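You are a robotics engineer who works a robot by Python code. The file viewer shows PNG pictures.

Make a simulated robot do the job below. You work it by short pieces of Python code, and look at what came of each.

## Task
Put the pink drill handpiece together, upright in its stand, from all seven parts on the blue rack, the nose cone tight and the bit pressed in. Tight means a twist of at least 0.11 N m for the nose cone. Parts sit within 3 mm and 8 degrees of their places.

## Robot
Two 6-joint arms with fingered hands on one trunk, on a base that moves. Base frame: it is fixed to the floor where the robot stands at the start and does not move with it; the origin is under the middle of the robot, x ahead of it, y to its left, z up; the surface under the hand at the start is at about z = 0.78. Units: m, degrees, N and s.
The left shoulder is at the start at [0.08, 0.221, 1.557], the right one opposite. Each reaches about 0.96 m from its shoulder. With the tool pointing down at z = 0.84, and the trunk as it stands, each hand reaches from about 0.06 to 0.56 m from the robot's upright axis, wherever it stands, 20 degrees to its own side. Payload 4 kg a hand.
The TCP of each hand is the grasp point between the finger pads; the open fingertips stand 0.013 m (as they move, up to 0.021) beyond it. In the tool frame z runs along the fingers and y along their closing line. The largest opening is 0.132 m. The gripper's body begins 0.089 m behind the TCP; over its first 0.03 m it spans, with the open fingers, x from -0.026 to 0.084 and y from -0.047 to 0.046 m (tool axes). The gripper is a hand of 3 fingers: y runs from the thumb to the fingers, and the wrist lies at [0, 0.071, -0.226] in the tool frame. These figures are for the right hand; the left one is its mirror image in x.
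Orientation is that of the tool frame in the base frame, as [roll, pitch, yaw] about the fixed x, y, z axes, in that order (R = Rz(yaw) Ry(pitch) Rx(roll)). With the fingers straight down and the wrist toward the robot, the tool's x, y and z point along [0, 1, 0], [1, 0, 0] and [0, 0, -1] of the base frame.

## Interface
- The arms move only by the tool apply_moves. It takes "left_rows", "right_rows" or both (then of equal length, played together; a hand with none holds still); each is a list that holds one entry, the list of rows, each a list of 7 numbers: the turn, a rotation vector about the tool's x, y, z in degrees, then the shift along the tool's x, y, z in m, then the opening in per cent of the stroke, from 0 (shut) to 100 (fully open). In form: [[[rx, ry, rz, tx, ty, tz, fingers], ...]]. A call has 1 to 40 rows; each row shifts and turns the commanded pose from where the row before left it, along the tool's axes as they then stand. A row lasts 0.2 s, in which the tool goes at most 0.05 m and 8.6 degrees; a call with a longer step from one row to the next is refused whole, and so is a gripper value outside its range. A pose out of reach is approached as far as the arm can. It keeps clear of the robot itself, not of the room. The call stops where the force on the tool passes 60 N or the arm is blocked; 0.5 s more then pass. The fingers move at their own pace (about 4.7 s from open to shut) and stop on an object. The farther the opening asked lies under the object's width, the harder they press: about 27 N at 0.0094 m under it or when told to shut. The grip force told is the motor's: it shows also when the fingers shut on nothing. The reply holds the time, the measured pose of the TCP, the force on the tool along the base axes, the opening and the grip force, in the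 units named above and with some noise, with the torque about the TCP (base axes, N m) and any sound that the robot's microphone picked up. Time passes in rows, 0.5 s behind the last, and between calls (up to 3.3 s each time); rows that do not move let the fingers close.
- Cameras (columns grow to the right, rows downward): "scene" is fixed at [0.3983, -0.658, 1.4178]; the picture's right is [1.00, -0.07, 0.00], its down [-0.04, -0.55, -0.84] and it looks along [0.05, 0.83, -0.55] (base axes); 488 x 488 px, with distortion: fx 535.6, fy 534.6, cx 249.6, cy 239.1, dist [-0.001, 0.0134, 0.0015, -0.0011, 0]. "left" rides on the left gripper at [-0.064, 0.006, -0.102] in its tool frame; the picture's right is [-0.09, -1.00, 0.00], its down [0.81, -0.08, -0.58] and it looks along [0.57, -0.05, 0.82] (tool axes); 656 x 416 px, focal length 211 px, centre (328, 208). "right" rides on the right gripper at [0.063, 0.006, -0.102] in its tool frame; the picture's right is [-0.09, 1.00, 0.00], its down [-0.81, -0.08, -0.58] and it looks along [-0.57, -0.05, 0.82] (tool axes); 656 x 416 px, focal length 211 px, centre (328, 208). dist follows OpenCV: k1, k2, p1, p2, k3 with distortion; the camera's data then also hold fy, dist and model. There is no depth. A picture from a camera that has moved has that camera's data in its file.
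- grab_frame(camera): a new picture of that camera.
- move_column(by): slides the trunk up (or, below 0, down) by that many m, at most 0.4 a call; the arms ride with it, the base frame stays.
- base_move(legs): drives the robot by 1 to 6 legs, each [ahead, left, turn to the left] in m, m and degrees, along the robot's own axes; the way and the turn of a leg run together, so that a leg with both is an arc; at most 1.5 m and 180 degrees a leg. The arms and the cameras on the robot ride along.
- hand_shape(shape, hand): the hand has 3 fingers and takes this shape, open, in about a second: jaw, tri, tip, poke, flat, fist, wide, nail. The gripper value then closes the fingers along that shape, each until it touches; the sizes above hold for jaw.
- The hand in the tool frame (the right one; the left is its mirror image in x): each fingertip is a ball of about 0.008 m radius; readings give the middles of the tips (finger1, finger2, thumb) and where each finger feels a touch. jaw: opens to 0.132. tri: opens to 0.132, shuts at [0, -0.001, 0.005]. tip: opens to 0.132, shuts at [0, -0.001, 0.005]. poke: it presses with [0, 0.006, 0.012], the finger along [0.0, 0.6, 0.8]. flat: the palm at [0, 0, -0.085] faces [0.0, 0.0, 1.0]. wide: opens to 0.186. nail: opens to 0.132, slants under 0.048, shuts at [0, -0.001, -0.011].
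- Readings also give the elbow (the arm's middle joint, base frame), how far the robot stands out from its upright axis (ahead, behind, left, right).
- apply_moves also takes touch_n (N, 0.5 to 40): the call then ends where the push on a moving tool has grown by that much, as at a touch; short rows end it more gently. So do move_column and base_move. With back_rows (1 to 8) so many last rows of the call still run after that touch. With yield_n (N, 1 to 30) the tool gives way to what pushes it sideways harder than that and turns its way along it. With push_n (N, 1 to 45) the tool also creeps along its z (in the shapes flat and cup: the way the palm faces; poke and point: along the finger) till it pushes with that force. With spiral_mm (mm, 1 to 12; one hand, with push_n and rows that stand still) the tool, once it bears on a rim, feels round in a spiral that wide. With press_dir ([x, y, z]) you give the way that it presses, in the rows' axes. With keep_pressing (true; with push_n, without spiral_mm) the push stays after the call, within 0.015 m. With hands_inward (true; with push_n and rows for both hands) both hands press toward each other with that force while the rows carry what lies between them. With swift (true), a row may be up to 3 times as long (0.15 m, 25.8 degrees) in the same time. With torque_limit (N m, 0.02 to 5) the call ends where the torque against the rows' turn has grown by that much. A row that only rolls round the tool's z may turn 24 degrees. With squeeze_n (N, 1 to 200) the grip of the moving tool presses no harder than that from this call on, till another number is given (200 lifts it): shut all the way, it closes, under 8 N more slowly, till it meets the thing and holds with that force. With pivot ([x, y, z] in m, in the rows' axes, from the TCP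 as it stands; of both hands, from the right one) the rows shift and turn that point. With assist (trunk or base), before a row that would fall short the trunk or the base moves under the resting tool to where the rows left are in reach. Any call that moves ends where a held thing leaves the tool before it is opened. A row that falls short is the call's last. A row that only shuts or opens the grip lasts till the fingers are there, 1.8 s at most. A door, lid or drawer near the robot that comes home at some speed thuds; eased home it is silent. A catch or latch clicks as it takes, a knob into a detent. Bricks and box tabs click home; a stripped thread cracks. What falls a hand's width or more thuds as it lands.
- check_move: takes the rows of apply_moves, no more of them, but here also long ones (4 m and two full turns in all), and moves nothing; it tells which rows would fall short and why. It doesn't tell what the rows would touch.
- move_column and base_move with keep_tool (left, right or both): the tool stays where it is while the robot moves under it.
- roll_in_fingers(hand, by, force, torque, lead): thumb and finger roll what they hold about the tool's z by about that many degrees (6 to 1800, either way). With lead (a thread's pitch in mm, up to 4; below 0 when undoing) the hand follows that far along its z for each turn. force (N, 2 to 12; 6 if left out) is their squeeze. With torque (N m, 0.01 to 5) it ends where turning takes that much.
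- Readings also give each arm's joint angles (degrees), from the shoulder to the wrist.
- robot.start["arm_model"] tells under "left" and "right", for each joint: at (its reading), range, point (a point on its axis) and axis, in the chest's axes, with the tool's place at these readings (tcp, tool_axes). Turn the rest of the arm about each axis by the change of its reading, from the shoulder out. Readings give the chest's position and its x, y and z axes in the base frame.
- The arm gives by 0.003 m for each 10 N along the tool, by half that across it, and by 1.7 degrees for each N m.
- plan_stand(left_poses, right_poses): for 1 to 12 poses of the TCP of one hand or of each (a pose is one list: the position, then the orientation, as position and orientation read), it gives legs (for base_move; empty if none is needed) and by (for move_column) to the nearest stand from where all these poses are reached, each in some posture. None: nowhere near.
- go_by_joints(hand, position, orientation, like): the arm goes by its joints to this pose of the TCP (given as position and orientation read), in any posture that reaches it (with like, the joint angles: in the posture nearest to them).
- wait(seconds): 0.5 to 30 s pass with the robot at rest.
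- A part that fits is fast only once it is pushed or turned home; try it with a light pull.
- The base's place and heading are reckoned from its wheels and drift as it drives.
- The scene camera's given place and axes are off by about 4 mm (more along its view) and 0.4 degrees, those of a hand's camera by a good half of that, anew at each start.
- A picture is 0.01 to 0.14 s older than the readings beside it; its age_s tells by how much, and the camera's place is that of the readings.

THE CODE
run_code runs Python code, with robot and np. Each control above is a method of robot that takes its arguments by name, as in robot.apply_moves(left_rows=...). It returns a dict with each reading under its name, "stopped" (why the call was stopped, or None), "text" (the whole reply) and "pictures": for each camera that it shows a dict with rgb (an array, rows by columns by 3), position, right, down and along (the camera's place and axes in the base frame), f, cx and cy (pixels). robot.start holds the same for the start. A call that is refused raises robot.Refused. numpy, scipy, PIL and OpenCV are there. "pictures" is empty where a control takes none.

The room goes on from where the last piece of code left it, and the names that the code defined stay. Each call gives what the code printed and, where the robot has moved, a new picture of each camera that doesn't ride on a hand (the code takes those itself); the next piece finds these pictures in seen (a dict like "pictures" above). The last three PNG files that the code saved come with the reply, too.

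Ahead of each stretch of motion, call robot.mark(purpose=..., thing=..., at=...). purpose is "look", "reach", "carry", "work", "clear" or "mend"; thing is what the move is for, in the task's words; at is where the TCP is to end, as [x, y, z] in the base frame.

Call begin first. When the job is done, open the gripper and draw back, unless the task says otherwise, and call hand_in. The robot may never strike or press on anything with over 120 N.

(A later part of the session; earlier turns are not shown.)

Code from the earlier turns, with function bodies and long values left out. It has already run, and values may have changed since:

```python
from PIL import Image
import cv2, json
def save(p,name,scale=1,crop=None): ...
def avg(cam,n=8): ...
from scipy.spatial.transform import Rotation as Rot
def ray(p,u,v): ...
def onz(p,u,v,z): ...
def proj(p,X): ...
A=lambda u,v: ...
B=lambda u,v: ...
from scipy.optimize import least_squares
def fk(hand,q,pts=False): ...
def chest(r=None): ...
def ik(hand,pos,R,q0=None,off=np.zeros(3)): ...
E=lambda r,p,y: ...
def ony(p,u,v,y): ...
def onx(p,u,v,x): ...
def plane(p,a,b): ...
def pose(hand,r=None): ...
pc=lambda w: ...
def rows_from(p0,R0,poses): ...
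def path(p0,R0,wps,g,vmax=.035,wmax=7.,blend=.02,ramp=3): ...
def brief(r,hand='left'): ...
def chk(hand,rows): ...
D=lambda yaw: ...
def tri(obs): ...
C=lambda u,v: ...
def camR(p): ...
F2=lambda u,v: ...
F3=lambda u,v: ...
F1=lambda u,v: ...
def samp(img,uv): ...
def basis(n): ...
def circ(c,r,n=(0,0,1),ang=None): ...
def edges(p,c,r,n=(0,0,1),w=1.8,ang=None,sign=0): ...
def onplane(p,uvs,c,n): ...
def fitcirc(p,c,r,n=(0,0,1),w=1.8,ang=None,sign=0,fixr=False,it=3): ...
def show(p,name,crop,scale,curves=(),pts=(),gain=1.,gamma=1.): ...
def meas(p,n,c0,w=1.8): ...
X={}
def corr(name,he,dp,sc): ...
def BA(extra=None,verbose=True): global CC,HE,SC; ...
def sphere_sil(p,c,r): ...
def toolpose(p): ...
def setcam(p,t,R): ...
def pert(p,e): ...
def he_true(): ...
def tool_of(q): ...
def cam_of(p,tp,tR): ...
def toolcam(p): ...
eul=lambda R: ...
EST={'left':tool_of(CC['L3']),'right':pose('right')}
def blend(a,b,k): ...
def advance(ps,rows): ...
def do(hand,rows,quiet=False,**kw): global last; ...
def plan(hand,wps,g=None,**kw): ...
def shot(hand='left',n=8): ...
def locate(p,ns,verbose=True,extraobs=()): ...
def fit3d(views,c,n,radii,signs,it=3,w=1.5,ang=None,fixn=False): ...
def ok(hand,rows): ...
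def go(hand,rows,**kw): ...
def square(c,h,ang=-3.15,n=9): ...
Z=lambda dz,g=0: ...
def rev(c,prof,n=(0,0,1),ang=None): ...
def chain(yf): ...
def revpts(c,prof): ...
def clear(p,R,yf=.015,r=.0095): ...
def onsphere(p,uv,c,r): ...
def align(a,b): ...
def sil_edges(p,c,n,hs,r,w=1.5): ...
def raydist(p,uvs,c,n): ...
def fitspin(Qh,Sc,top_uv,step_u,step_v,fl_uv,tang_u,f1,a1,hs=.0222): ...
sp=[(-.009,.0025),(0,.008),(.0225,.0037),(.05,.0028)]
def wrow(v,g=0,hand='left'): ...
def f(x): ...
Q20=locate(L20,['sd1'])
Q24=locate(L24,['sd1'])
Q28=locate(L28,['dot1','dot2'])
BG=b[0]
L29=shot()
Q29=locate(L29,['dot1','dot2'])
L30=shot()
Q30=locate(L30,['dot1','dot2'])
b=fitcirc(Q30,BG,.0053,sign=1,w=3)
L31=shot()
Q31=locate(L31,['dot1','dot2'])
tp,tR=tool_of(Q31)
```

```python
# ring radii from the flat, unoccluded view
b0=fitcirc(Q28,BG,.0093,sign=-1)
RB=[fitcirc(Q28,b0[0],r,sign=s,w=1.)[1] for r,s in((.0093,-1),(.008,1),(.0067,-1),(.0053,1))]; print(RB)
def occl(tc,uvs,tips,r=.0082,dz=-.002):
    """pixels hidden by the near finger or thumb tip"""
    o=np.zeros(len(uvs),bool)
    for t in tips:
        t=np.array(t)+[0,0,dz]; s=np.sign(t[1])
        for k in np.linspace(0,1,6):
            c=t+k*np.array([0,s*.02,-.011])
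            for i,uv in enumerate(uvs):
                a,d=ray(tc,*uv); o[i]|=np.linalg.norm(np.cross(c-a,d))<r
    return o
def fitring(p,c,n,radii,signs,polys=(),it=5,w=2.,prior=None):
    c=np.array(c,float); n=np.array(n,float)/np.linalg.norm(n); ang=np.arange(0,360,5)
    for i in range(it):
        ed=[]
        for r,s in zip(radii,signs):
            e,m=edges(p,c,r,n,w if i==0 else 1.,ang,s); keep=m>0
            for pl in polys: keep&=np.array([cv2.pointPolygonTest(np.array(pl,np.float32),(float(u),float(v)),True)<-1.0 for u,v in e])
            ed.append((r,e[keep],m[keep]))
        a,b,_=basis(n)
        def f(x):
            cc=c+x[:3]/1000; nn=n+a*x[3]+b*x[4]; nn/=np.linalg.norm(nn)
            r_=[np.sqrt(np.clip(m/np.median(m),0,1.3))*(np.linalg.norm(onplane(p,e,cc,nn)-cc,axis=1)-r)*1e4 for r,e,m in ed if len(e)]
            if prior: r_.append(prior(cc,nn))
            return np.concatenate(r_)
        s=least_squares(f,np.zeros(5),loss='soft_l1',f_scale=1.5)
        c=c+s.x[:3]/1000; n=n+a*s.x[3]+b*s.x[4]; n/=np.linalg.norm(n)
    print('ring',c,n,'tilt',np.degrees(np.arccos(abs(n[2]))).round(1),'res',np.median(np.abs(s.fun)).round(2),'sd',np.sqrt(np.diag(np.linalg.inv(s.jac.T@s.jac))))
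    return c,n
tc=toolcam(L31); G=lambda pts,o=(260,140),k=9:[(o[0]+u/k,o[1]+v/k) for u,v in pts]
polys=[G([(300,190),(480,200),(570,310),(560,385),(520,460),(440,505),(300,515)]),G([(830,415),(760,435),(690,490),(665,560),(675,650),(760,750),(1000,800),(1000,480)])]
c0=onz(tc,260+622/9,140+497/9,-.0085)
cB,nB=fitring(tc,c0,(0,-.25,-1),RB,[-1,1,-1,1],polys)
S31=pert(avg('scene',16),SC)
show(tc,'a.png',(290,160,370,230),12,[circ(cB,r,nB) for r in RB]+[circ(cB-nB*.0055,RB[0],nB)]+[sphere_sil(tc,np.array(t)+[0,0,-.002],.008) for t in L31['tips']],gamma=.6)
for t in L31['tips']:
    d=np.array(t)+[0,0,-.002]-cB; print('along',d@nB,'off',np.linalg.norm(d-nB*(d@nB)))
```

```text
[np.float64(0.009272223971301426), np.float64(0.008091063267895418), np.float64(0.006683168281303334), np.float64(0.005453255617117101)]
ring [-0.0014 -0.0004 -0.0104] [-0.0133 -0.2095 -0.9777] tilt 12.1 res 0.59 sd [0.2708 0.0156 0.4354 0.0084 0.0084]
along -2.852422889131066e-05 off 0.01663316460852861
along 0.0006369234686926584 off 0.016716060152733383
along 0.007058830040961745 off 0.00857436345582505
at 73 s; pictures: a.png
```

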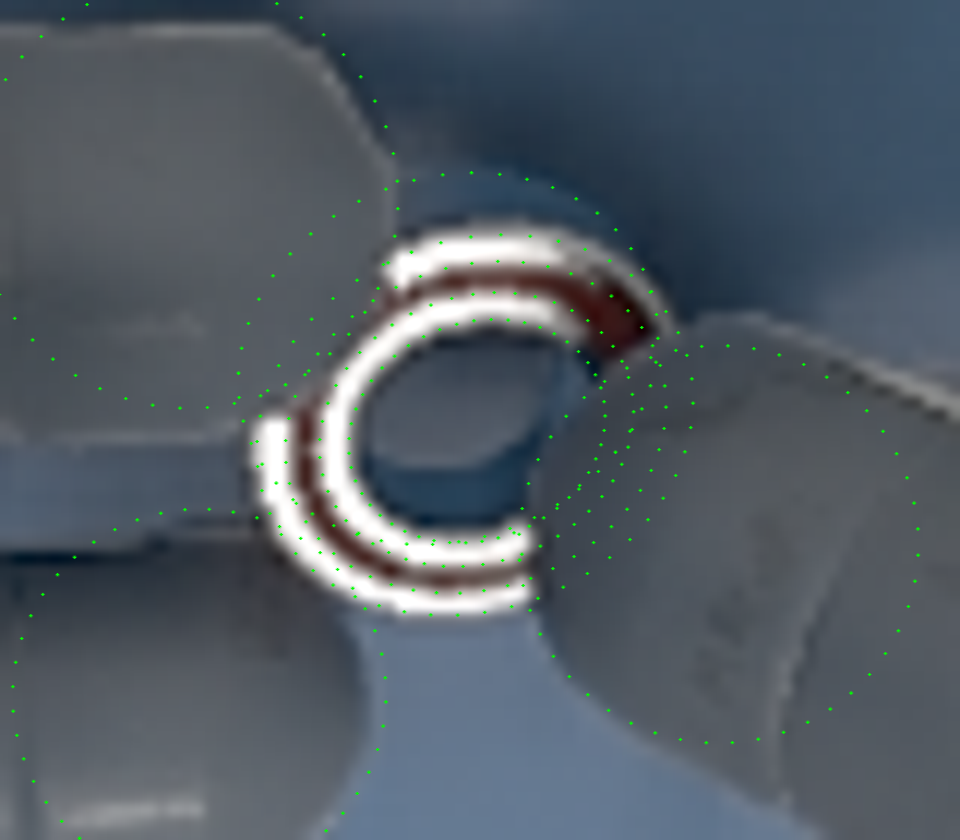

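```python
EST['left']=(tp,tR)
STOP=np.array([.4292,.0316,.9232])
wT=np.array([-.0006,.0014,0]); Rv=D(190)
hov=np.array([STOP[0],STOP[1],.9275])-Rv@wT
rows=plan('left',[(tp+[-.005,0,.06],Rv),(hov+[.06,-.015,.018],Rv),(hov+[0,0,.012],Rv),(hov,Rv)],vmax=.024,blend=.02,ramp=3)
r=go('left',rows)
L32=shot(); Q32=locate(L32,['sd1']); tp,tR=tool_of(Q32); S32=pert(avg('scene',16),SC)
tc=toolcam(L32); cB,nB=fitring(tc,cB,nB,RB,[-1,1,-1,1],polys)
print('spindle top in tool',tR.T@(STOP-tp))
cur=rev(STOP-[0,0,.05],sp[1:],(0,0,1),np.arange(0,360,20))+rev(X['btop'],[(-.008,.0142)])
i1=show(Q32,None,(280,90,380,230),7,cur,gamma=.6); i2=show(S32,None,(220,235,270,291),980/56,cur+[circ(tp+tR@cB,.0093,tR@nB)],gamma=.9)
Image.fromarray(np.hstack([i1,i2[:980]])).save('a.png')
```

```text
t 76.6 stop: None | pos [0.4287, 0.0296, 0.9266] ori [-179.9, -0.1, -169.7] F [0.5, 0.2, -0.1] M [-0.02, 0.02, 0.02] open 0.0075 grip 4.6
   meas-pred mm [-0.2 -0.5 -0.9] tips [[-0.0115, 0.0138, -0.0106], [0.0115, 0.0125, -0.0098], [0.0003, -0.0101, -0.0136]]
   > left_touch: [[-0.0069, 0.0071, -0.0029], [0.0065, 0.0067, -0.0024], [0.0017, -0.0079, -0.0044]]
locate [ 0.73 -0.32 -0.11  0.04  0.08  0.04] [('sd1', array([ 0.03, -0.01]), [(6.04, 0.08)])]
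  tool [0.429  0.0296 0.9279] [-179.84   -0.01 -169.8 ]
ring [-0.0002  0.0012 -0.0085] [-0.0258 -0.0334 -0.9991] tilt 2.4 res 0.75 sd [0.3478 0.0275 0.5651 0.0117 0.0098]
spindle top in tool [-0.0005  0.0019  0.0047]
at 77 s; pictures: scene, a.png
```

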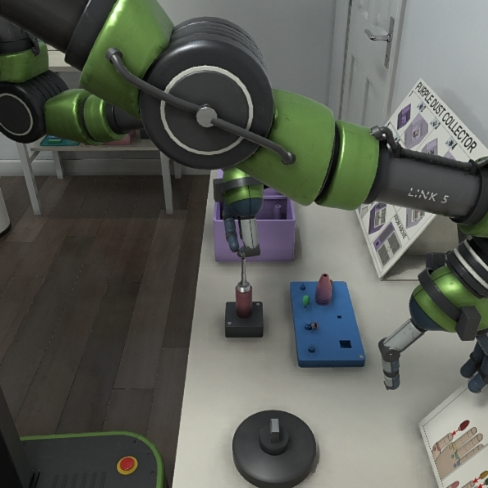

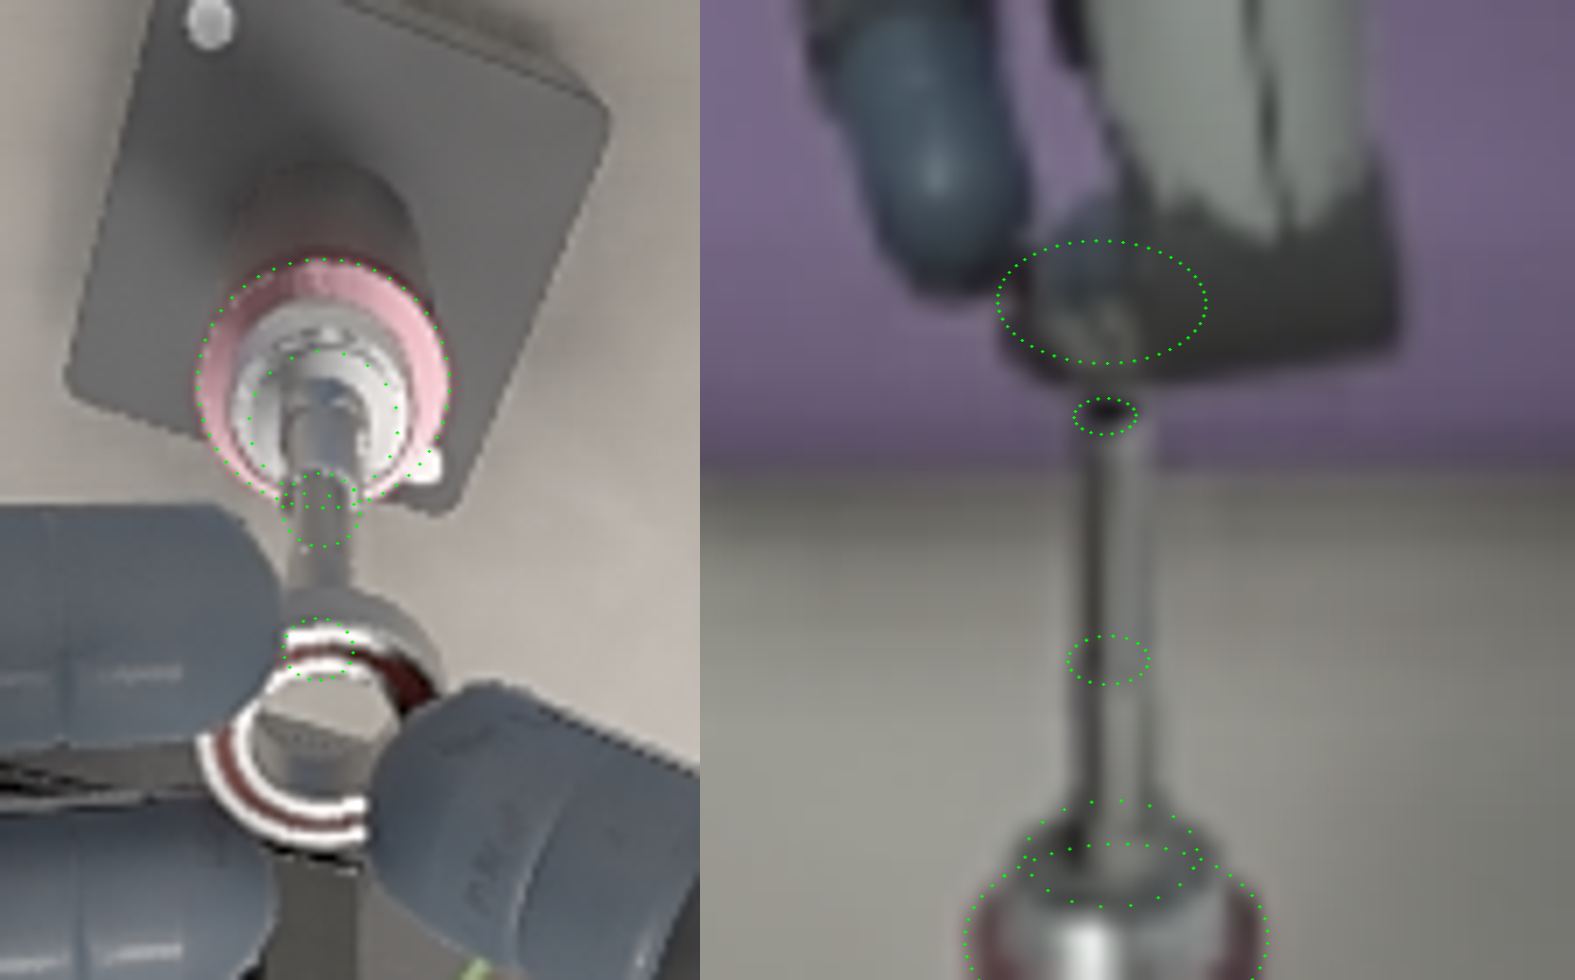

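```python
EST['left']=(tp,tR); wT=np.array([-.0002,.0018,0])
rows=plan('left',[(np.array([STOP[0],STOP[1],.898])-Rv@wT,Rv)],vmax=.004,ramp=1)
r=go('left',rows,touch_n=2)
L33=shot(); Q33=locate(L33,['sd1']); tp,tR=tool_of(Q33); S33=pert(avg('scene',16),SC)
print('spindle top in tool',tR.T@(STOP-tp),'flange',tR.T@(STOP-[0,0,.05]-tp))
i1=show(Q33,None,(280,110,380,250),7,cur+[circ(tp+tR@cB,.0093,tR@nB)],gamma=.6); i2=show(S33,None,(220,245,270,301),980/56,cur+[circ(tp+tR@cB,.0093,tR@nB)],gamma=.9)
Image.fromarray(np.hstack([i1,i2[:980]])).save('a.png')
```

```text
t 78.7 stop: None | pos [0.4289, 0.0304, 0.8982] ori [-179.9, 0.2, -170.1] F [-0.4, 0.2, 0.8] M [-0.01, -0.03, 0.01] open 0.007 grip 4.9
   meas-pred mm [-0.4  0.6  0.2] tips [[-0.0113, 0.0123, -0.0109], [0.0123, 0.0111, -0.0098], [-0.0011, -0.0105, -0.0139]]
   > left_touch: [[-0.007, 0.0069, -0.0033], [0.007, 0.0059, -0.0027], [0.0019, -0.0081, -0.0045]]
locate [ 0.26  0.19  0.12 -0.03  0.03  0.01] [('sd1', array([0.01, 0.01]), [(6.14, 0.07)])]
  tool [0.4291 0.0298 0.898 ] [-179.9     0.04 -170.04]
spindle top in tool [-0.0005  0.0017 -0.0252] flange [-0.0004  0.0018  0.0248]
at 79 s; pictures: scene, a.png
```

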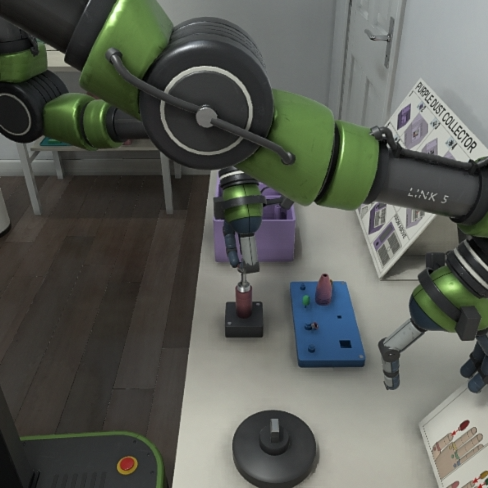

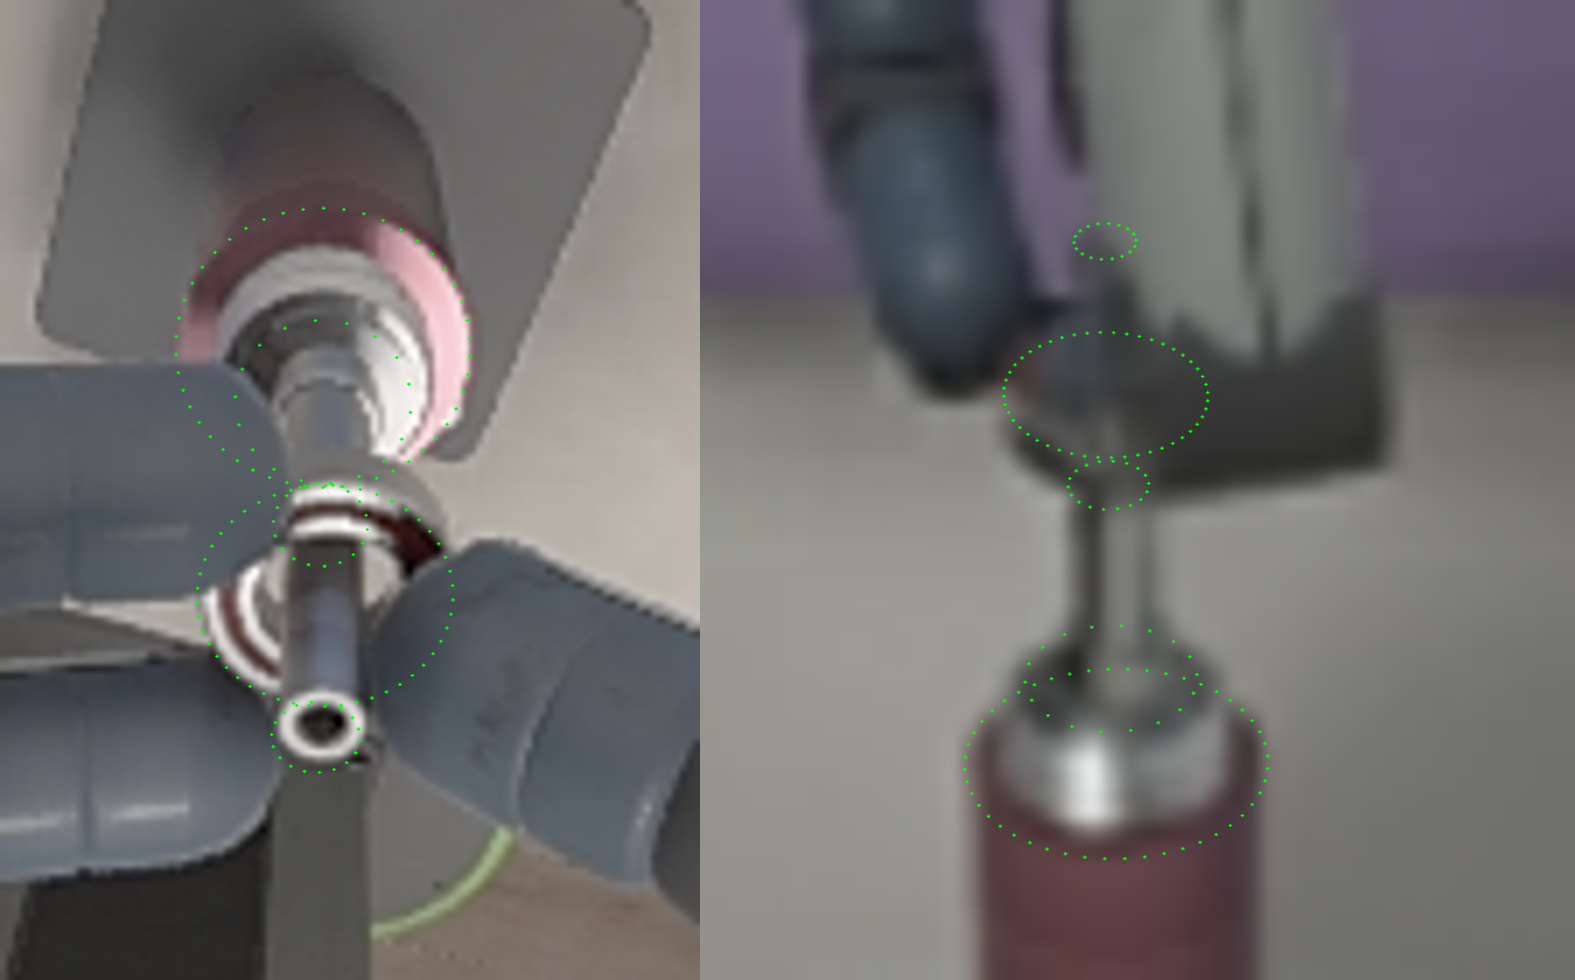

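```python
m33,i=meas(Q33,'stop',onz(Q33,280+322/7,110+723/7,.9232)); m24,_=meas(Q24,'stop',STOP,w=2.5); print(i)
print(tri([(Q33,m33),(Q24,m24)]), tri([(Q20,(280+259/6,130+714/6)),(Q24,m24)]))
for z in(.921,.922,.923): print(z,onz(Q33,*m33,z),onz(Q24,*m24,z),onz(Q20,280+259/6,130+714/6,z))
tc=toolcam(L33)
polys33=[G([(0,365),(225,365),(290,450),(280,540),(230,595),(0,620)],(280,110),7),G([(500,540),(410,570),(370,650),(400,750),(700,900),(700,630)],(280,110),7),G([(285,535),(365,535),(370,780),(275,780)],(280,110),7)]
c_,n_=fitring(tc,cB,nB,RB,[-1,1,-1,1],polys33)
i1=show(Q33,None,(295,130,360,195),12,gamma=.8); i2=show(Q20,None,(300,150,365,215),12,gamma=.9)
Image.fromarray(np.hstack([i1,i2])).save('a.png')
```

```text
[(3.37, 0.05), (5.41, 0.04)]
(array([0.4278, 0.0311, 0.92  ]), array([0.3, 0.3])) (array([0.429 , 0.0315, 0.923 ]), array([0., 0.]))
0.921 [0.4287 0.031  0.921 ] [0.4281 0.0314 0.921 ] [0.4269 0.0321 0.921 ]
0.922 [0.4294 0.0312 0.922 ] [0.4286 0.0315 0.922 ] [0.4279 0.0318 0.922 ]
0.923 [0.4301 0.0314 0.923 ] [0.429  0.0315 0.923 ] [0.429  0.0315 0.923 ]
ring [0.0048 0.0012 0.0007] [-0.0912 -0.3002 -0.9495] tilt 18.3 res 0.62 sd [0.2054 0.031  0.3272 0.0133 0.0172]
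at 79 s; pictures: a.png
```

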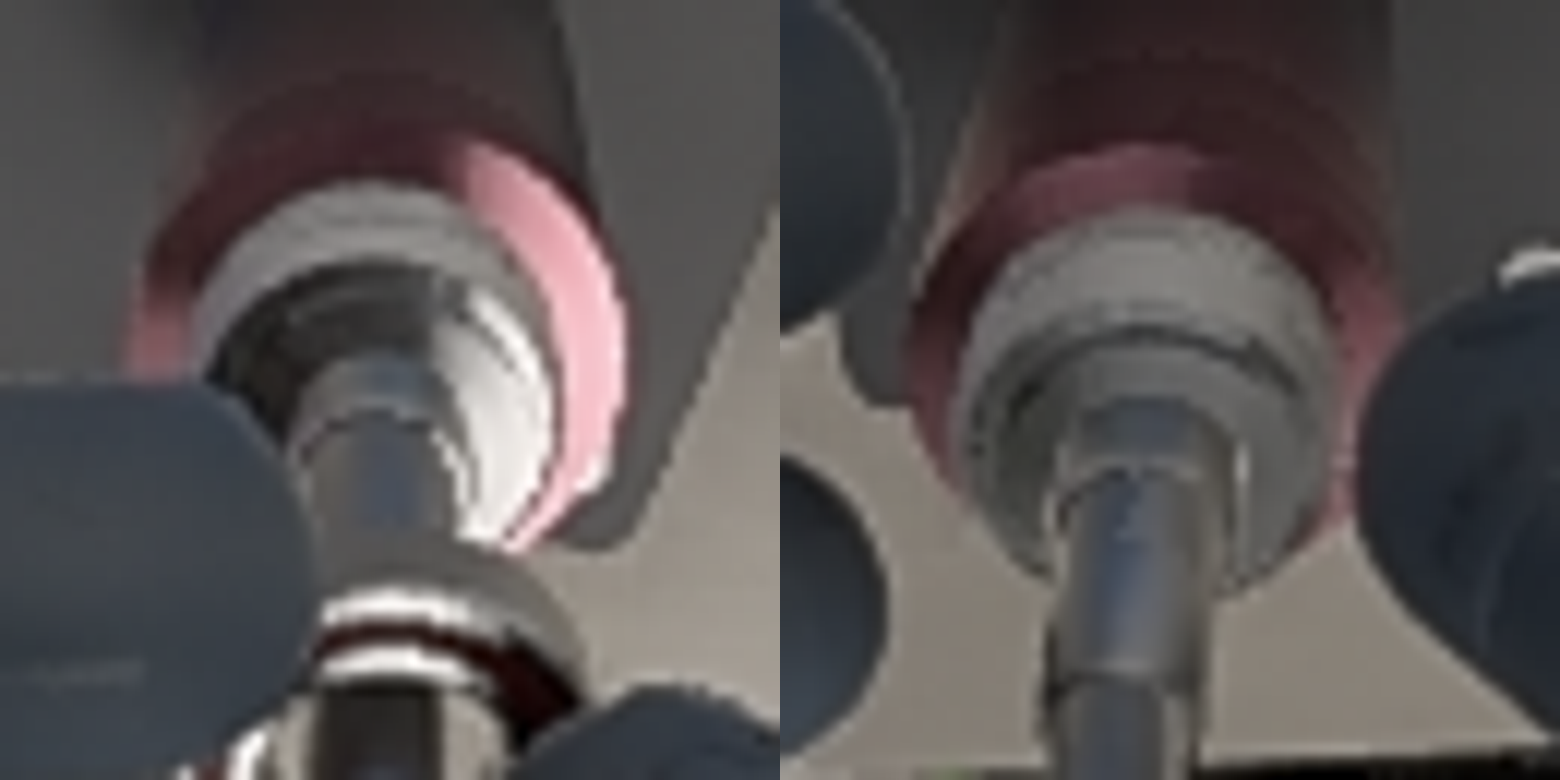

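```python
EST['left']=(tp,tR)
rows=plan('left',[(np.array([.4295,.0300,.8665]),Rv)],vmax=.003,ramp=1)
r=go('left',rows,touch_n=2.5)
L34=shot(); Q34=locate(L34,['sd1']); tp,tR=tool_of(Q34); S34=pert(avg('scene',16),SC)
print('flange',tR.T@(STOP-[0,0,.05]-tp))
i1=show(Q34,None,(280,130,380,270),7,cur+[circ(tp+tR@cB,.0093,tR@nB)],gamma=.6); i2=show(S34,None,(220,245,270,301),980/56,gamma=.9)
Image.fromarray(np.hstack([i1,i2[:980]])).save('a.png')
```

```text
t 81.3 stop: stopped in row 11 (left hand): the force on the tool changed by as much as was asked; the commanded pose now lies on the row's line, as far along as the tool got | pos [0.4299, 0.0302, 0.8752] ori [-179.9, 0.2, -170.1] F [-0.1, -0.2, 0.0] M [0.03, -0.01, 0.0] open 0.007 grip 4.8
   meas-pred mm [0.4 0.2 8.7] tips [[-0.0125, 0.0118, -0.0101], [0.0123, 0.0111, -0.0098], [-0.0012, -0.0115, -0.0131]]
   > left_touch: [[-0.0071, 0.0074, -0.003], [0.007, 0.0057, -0.003], [0.0025, -0.0072, -0.0058]]
   > stopped in row 11 (left hand): the force on the tool changed by as much as was asked; the commanded pose now lies on the row's line, as far along as the tool got
locate [ 0.4  -0.15 -0.03  0.01  0.04  0.02] [('sd1', array([ 0.01, -0.  ]), [(6.22, 0.08)])]
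  tool [0.4295 0.0296 0.8753] [-179.84    0.21 -170.06]
flange [-0.      0.002   0.0021]
at 81 s; pictures: scene, a.png
```

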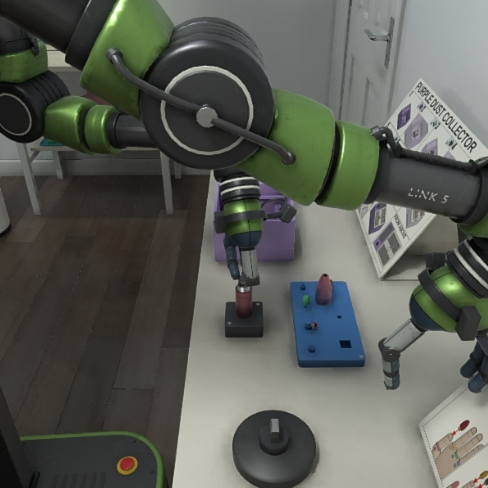

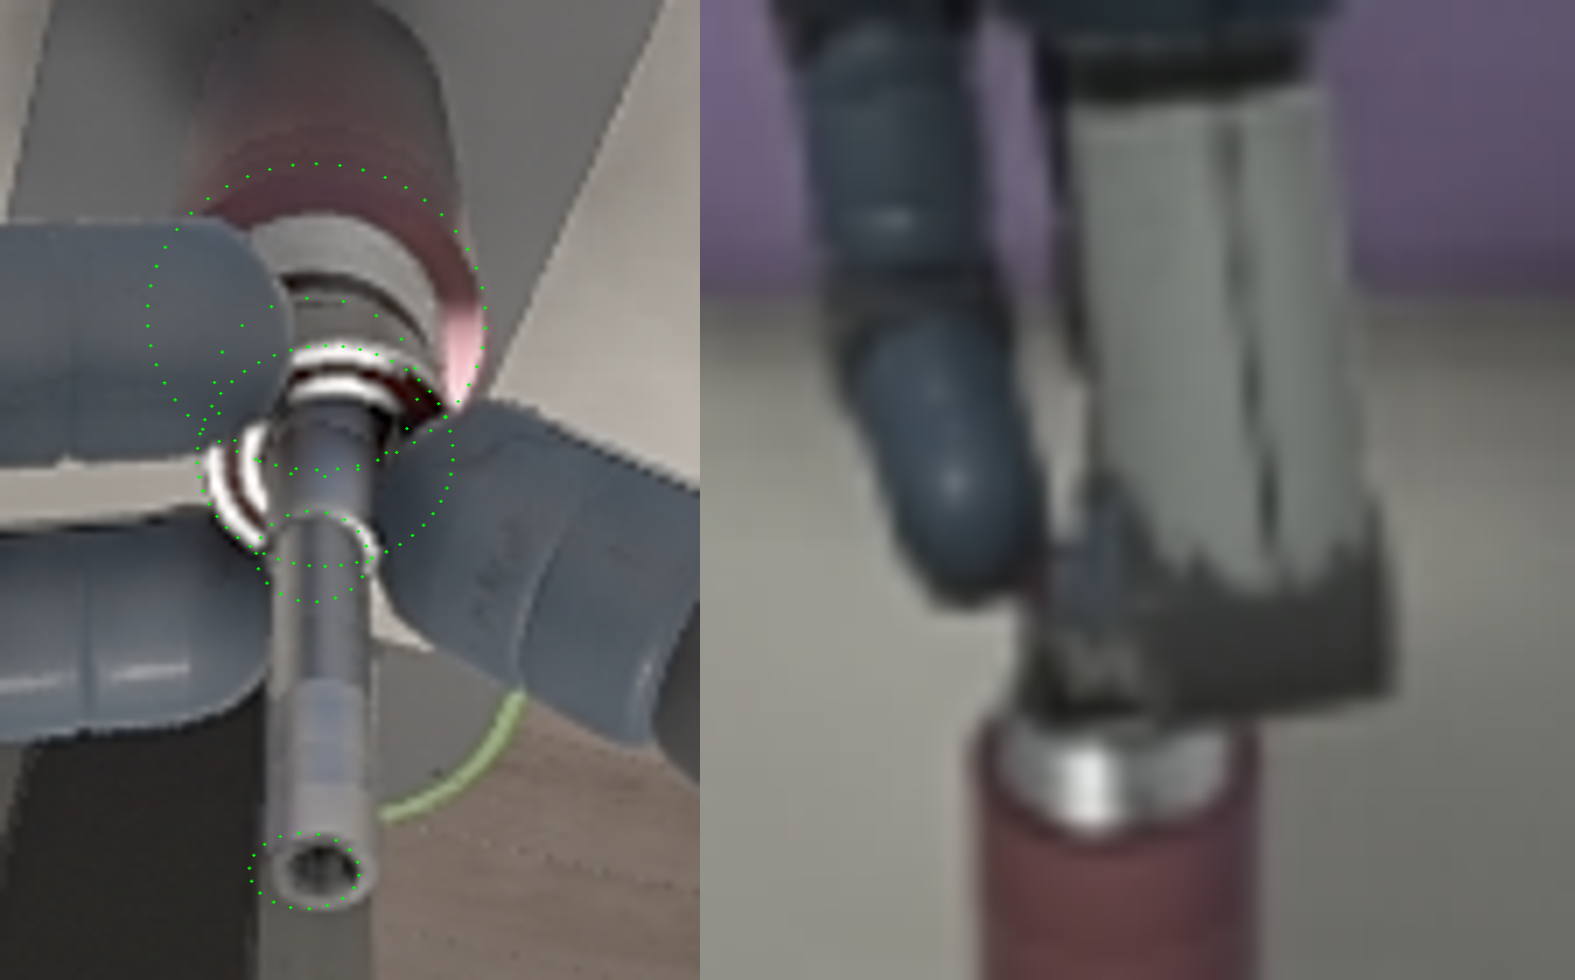

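```python
EST['left']=(tp,tR)
r=go('left',[[0,0,0,0,.001,-.0002,0],[0,0,0,0,.0002,.0006,0]]+[Z(.0012)]*6,touch_n=2.5)
L35=shot(); Q35=locate(L35,['sd1']); tp,tR=tool_of(Q35); S35=pert(avg('scene',16),SC)
print('flange',tR.T@(STOP-[0,0,.05]-tp))
i1=show(Q35,None,(280,130,380,270),7,cur+[circ(tp+tR@cB,.0093,tR@nB)],gamma=.6); i2=show(S35,None,(220,245,270,301),980/56,gamma=.9)
Image.fromarray(np.hstack([i1,i2[:980]])).save('a.png')
```

```text
t 83.4 stop: stopped in row 8 (left hand): the force on the tool changed by as much as was asked; the commanded pose now lies on the row's line, as far along as the tool got | pos [0.4283, 0.0307, 0.8715] ori [-179.9, 0.2, -170.1] F [-0.2, 1.0, -0.3] M [0.01, -0.03, 0.02] open 0.0071 grip 5.3
   meas-pred mm [-1.  -0.1  3.8] tips [[-0.0125, 0.0118, -0.0101], [0.0123, 0.0111, -0.0098], [-0.0006, -0.0113, -0.0135]]
   > left_touch: [[-0.0067, 0.0066, -0.003], [0.0071, 0.0051, -0.0028], [0.0022, -0.0071, -0.0063]]
   > stopped in row 8 (left hand): the force on the tool changed by as much as was asked; the commanded pose now lies on the row's line, as far along as the tool got
locate [ 0.37 -0.67 -0.26  0.07  0.03  0.02] [('sd1', array([ 0.01, -0.02]), [(6.1, 0.09)])]
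  tool [0.4293 0.0306 0.8714] [-179.85    0.22 -170.09]
flange [-0.0001  0.001  -0.0018]
at 83 s; pictures: scene, a.png
```

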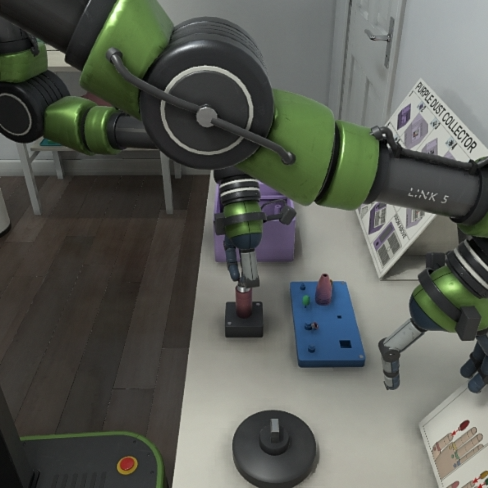

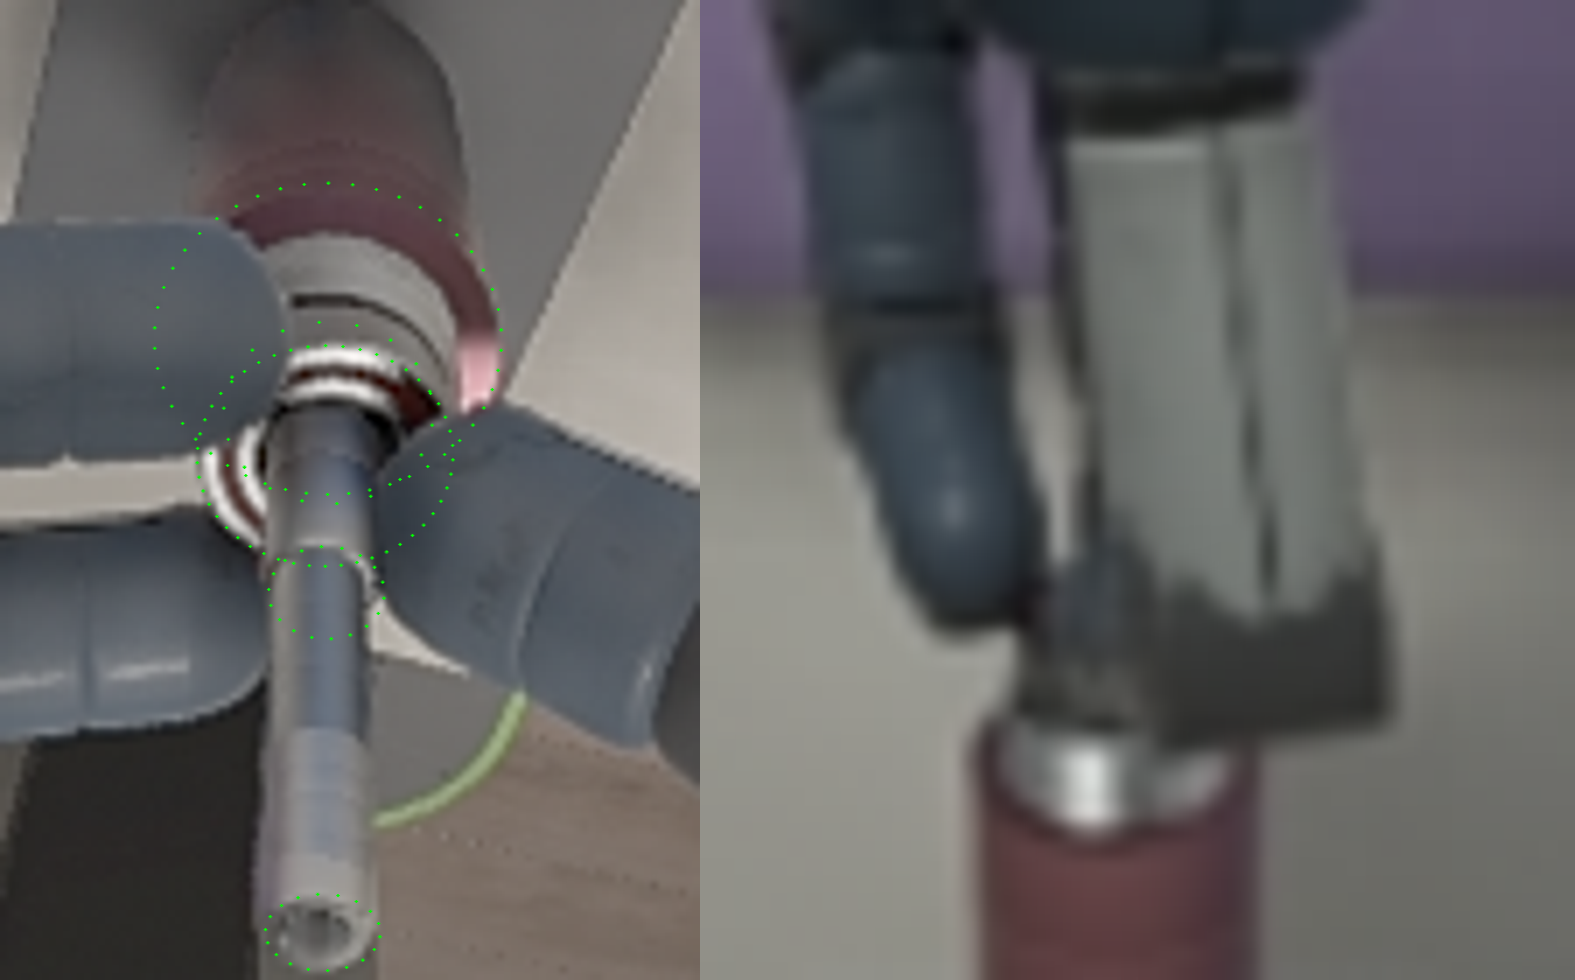

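```python
EST['left']=(tp,tR)
robot.mark(purpose='clear',thing='large bearing',at=[.4293,.0306,.935])
rows=[Z(0,15)]+plan('left',[((tp[0],tp[1]-.001,.934),Rv)],g=15,vmax=.016,ramp=2)
r=go('left',rows)
L36=shot(); Q36=locate(L36,['sd1']); tp,tR=tool_of(Q36); S36=pert(avg('scene',16),SC)
m,i=meas(Q36,'stop',STOP,w=2.5); print('spindle top',onz(Q36,*m,.9230),i)
cur2=[circ((.4293,.0317,.8792),.0093)]
i1=show(Q36,None,(290,100,370,200),10,cur2,gamma=.7); i2=show(S36,None,(224,252,264,302),20,gamma=.9)
Image.fromarray(np.hstack([i1,i2])).save('a.png')
```

```text
t 86.0 stop: None | pos [0.4282, 0.0319, 0.9321] ori [179.6, 0.0, -170.1] F [-0.1, -0.2, -0.4] M [-0.03, 0.0, -0.03] open 0.0192 grip 0.0
   meas-pred mm [-1.1  2.3 -1.9] tips [[-0.0119, 0.0179, -0.0101], [0.0121, 0.0174, -0.0098], [-0.0001, -0.0186, -0.0123]]
locate [ 0.31 -0.2  -0.09  0.03  0.04  0.02] [('sd1', array([ 0.01, -0.01]), [(6.15, 0.09)])]
  tool [0.4289 0.0301 0.9333] [ 179.82   -0.04 -170.08]
spindle top [0.4291 0.0325 0.923 ] [(3.23, 0.06), (5.45, 0.07)]
at 86 s; pictures: scene, a.png
```

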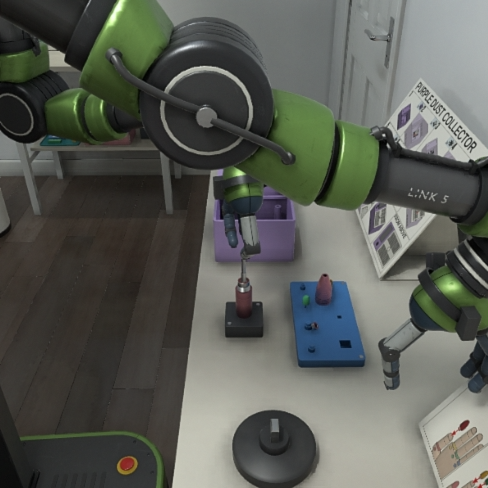

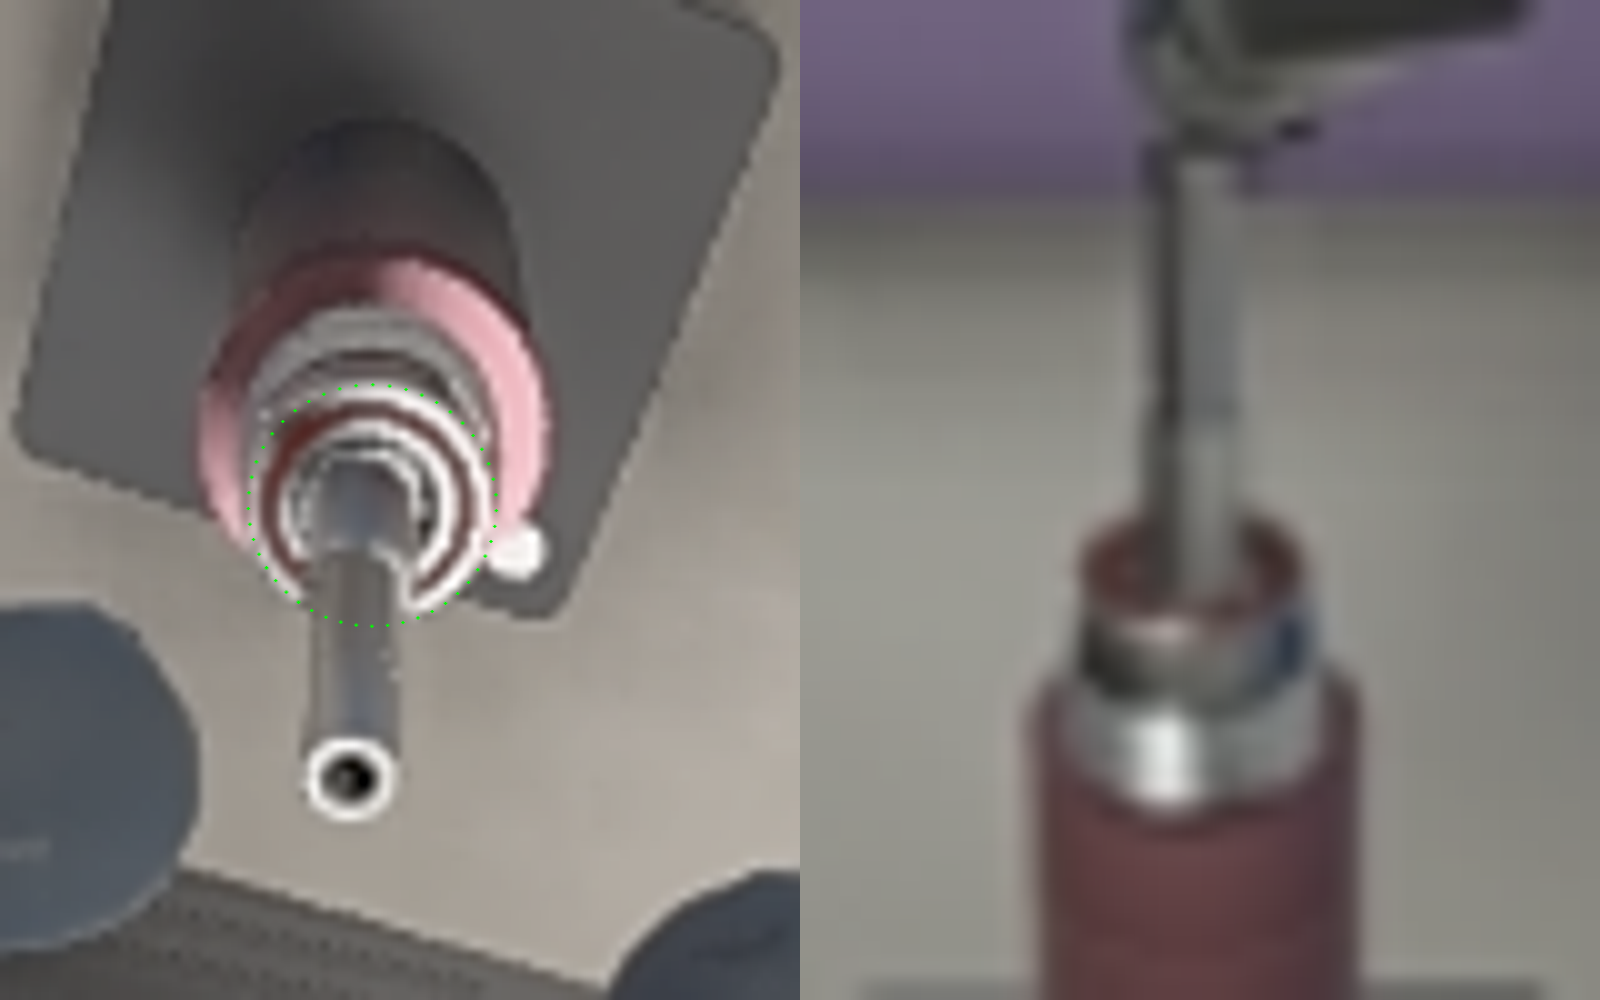

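```python
STOP=onz(Q36,*m,.9230); EST['left']=(tp,tR)
def chain(yf):
    out=[]
    for x,s,zt,y2 in((-.012,1,-.012,.055),(.012,1,-.012,.055),(0,-1,-.0145,.0625)):
        k=np.array([[x,s*yf,zt],[x,s*(yf+.0205),zt-.011],[x,s*(y2+(yf-.019)*.6),-.051],[x,s*.025,-.09]])
        out+=[k[i]+(k[i+1]-k[i])*t for i in range(3) for t in np.linspace(0,1,8)]
    return np.array(out)
BR=X['brass'].copy()
for yaw in(195,205,212,220):
    R=D(yaw)@Rot.from_euler('x',-4.5,degrees=True).as_matrix(); p=BR-R@[0,.0025,-.0155]
    print(yaw,p,clear(p,R,.016),np.round(ik('left',p,R)[0]))
Rs=D(210)@Rot.from_euler('x',-4.5,degrees=True).as_matrix(); tg=BR-Rs@[0,.0025,-.0155]
robot.mark(purpose='reach',thing='brass spacer',at=tg.tolist())
rows=plan('left',[(tp+[.012,.004,.012],Rv),(tg+[-.015,-.003,.085],Rs),(tg+[0,0,.06],Rs),(tg+[0,0,.018],Rs)],g=11.5,vmax=.026,blend=.02,ramp=3)
ps=EST['left']; mn=99
for r_ in rows: ps=advance(ps,[r_]); mn=min(mn,clear(*ps,.016)['cone'])
print(mn); assert mn>4
r=go('left',rows)
L37=shot(); Q37=locate(L37,['dot1','dot2']); tp,tR=tool_of(Q37)
m,i=meas(Q37,'brass',BR,w=2.5); c0=onz(Q37,*m,BR[2]); print(c0,i,tR.T@(c0-tp))
show(Q37,'a.png',(200,70,520,300),4.5,[circ(c0,.0068)],gamma=.6);
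```

```text
195 [0.5875 0.1011 0.7996] {'cone': 2.2, 'bit': 46.2} [ -8.  23.   0.  51.  37. -64.  99.]
205 [0.5877 0.1012 0.7996] {'cone': 7.0, 'bit': 51.8} [ -8.  21.   0.  54.  35. -59. 109.]
212 [0.5878 0.1013 0.7996] {'cone': 9.7, 'bit': 50.4} [ -9.  20.   0.  55.  32. -55. 117.]
220 [0.588  0.1014 0.7996] {'cone': 12.4, 'bit': 47.9} [ -9.  19.   0.  57.  29. -51. 126.]
9.9
t 89.0 stop: None | pos [0.5875, 0.1015, 0.8174] ori [175.3, 0.0, -149.9] F [-1.1, 0.5, -0.8] M [0.02, 0.03, 0.02] open 0.015 grip 0.2
   meas-pred mm [-0.3  0.3 -0.2] tips [[-0.0119, 0.0153, -0.0113], [0.0118, 0.0153, -0.0107], [0.0003, -0.0175, -0.0126]]
locate [-0.55  0.71 -0.82 -0.09  0.28 -0.73] [('dot1', array([-0.07,  0.04]), [(5.97, 0.05)]), ('dot2', array([ 0.09, -0.04]), [(5.19, 0.16)])]
  tool [0.5869 0.1015 0.8185] [ 175.26   -0.09 -149.15]
[0.5874 0.102  0.8153] [(13.58, 0.06), (8.78, 0.06)] [-0.0006 -0.0001  0.0033]
at 89 s; pictures: scene, a.png
```

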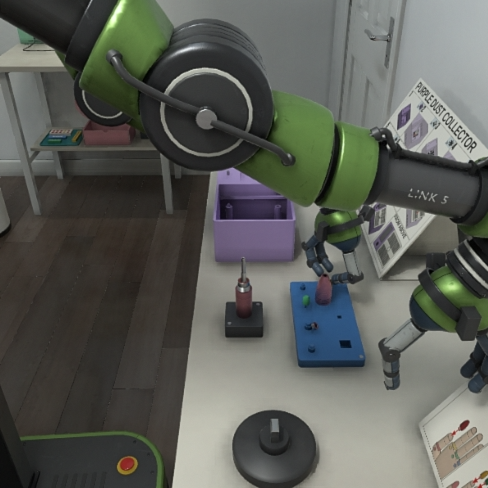

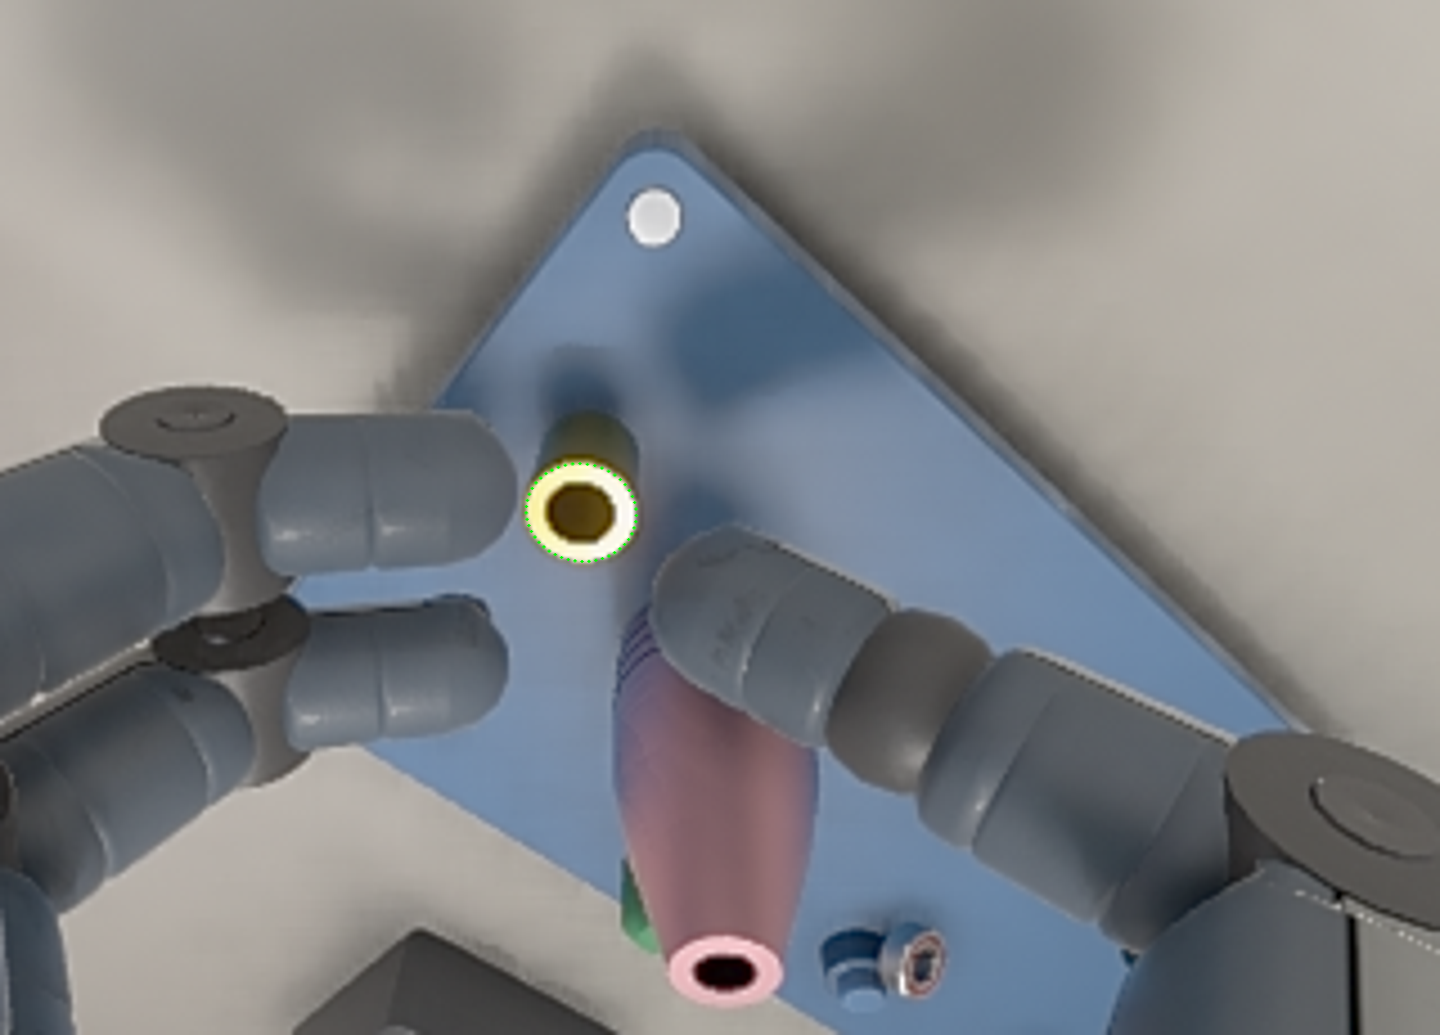

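```python
Q37=locate(L37,['dot1','cone','brass']); tp,tR=tool_of(Q37); EST['left']=(tp,tR)
tg=BR-Rs@[0,.0030,-.0163]; print(tg)
r=go('left',plan('left',[(tg,Rs)],vmax=.006,ramp=1),touch_n=3)
L38=shot(); Q38=locate(L38,['dot1','cone']); tp,tR=tool_of(Q38)
m,i=meas(Q38,'brass',BR,w=2.5); c0=onz(Q38,*m,BR[2]); print(c0,i,tR.T@(c0-tp))
show(Q38,'a.png',(240,110,420,250),7,[circ(c0,.0068)],gamma=.6);
```

```text
locate [-0.48  0.82 -1.25 -0.07 -0.03 -0.1 ] [('dot1', array([-0.09,  0.03]), [(6.0, 0.05)]), ('cone', array([0.04, 0.07]), [(6.87, 0.06)]), ('brass', array([ 0.03, -0.09]), [(13.64, 0.06), (8.81, 0.06)])]
  tool [0.5869 0.102  0.819 ] [ 175.37   -0.12 -149.84]
[0.588  0.1009 0.7988]
t 90.4 stop: None | pos [0.5891, 0.0996, 0.7984] ori [175.3, 0.1, -150.0] F [0.4, 0.3, 0.6] M [0.0, 0.01, 0.02] open 0.015 grip 0.0
   meas-pred mm [ 1.1 -1.3 -0.4] tips [[-0.0119, 0.0153, -0.0113], [0.0118, 0.0153, -0.0107], [0.0003, -0.0175, -0.0126]]
locate [ 0.1   0.15 -0.41 -0.02  0.   -0.05] [('dot1', array([-0.02, -0.  ]), [(5.91, 0.05)]), ('cone', array([0.02, 0.01]), [(6.93, 0.07)])]
  tool [0.5886 0.1005 0.7988] [ 175.34    0.01 -149.91]
[0.587  0.1023 0.8153] [(13.61, 0.05), (8.94, 0.05)] [ 0.0004  0.0037 -0.0162]
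at 90 s; pictures: scene, a.png
```

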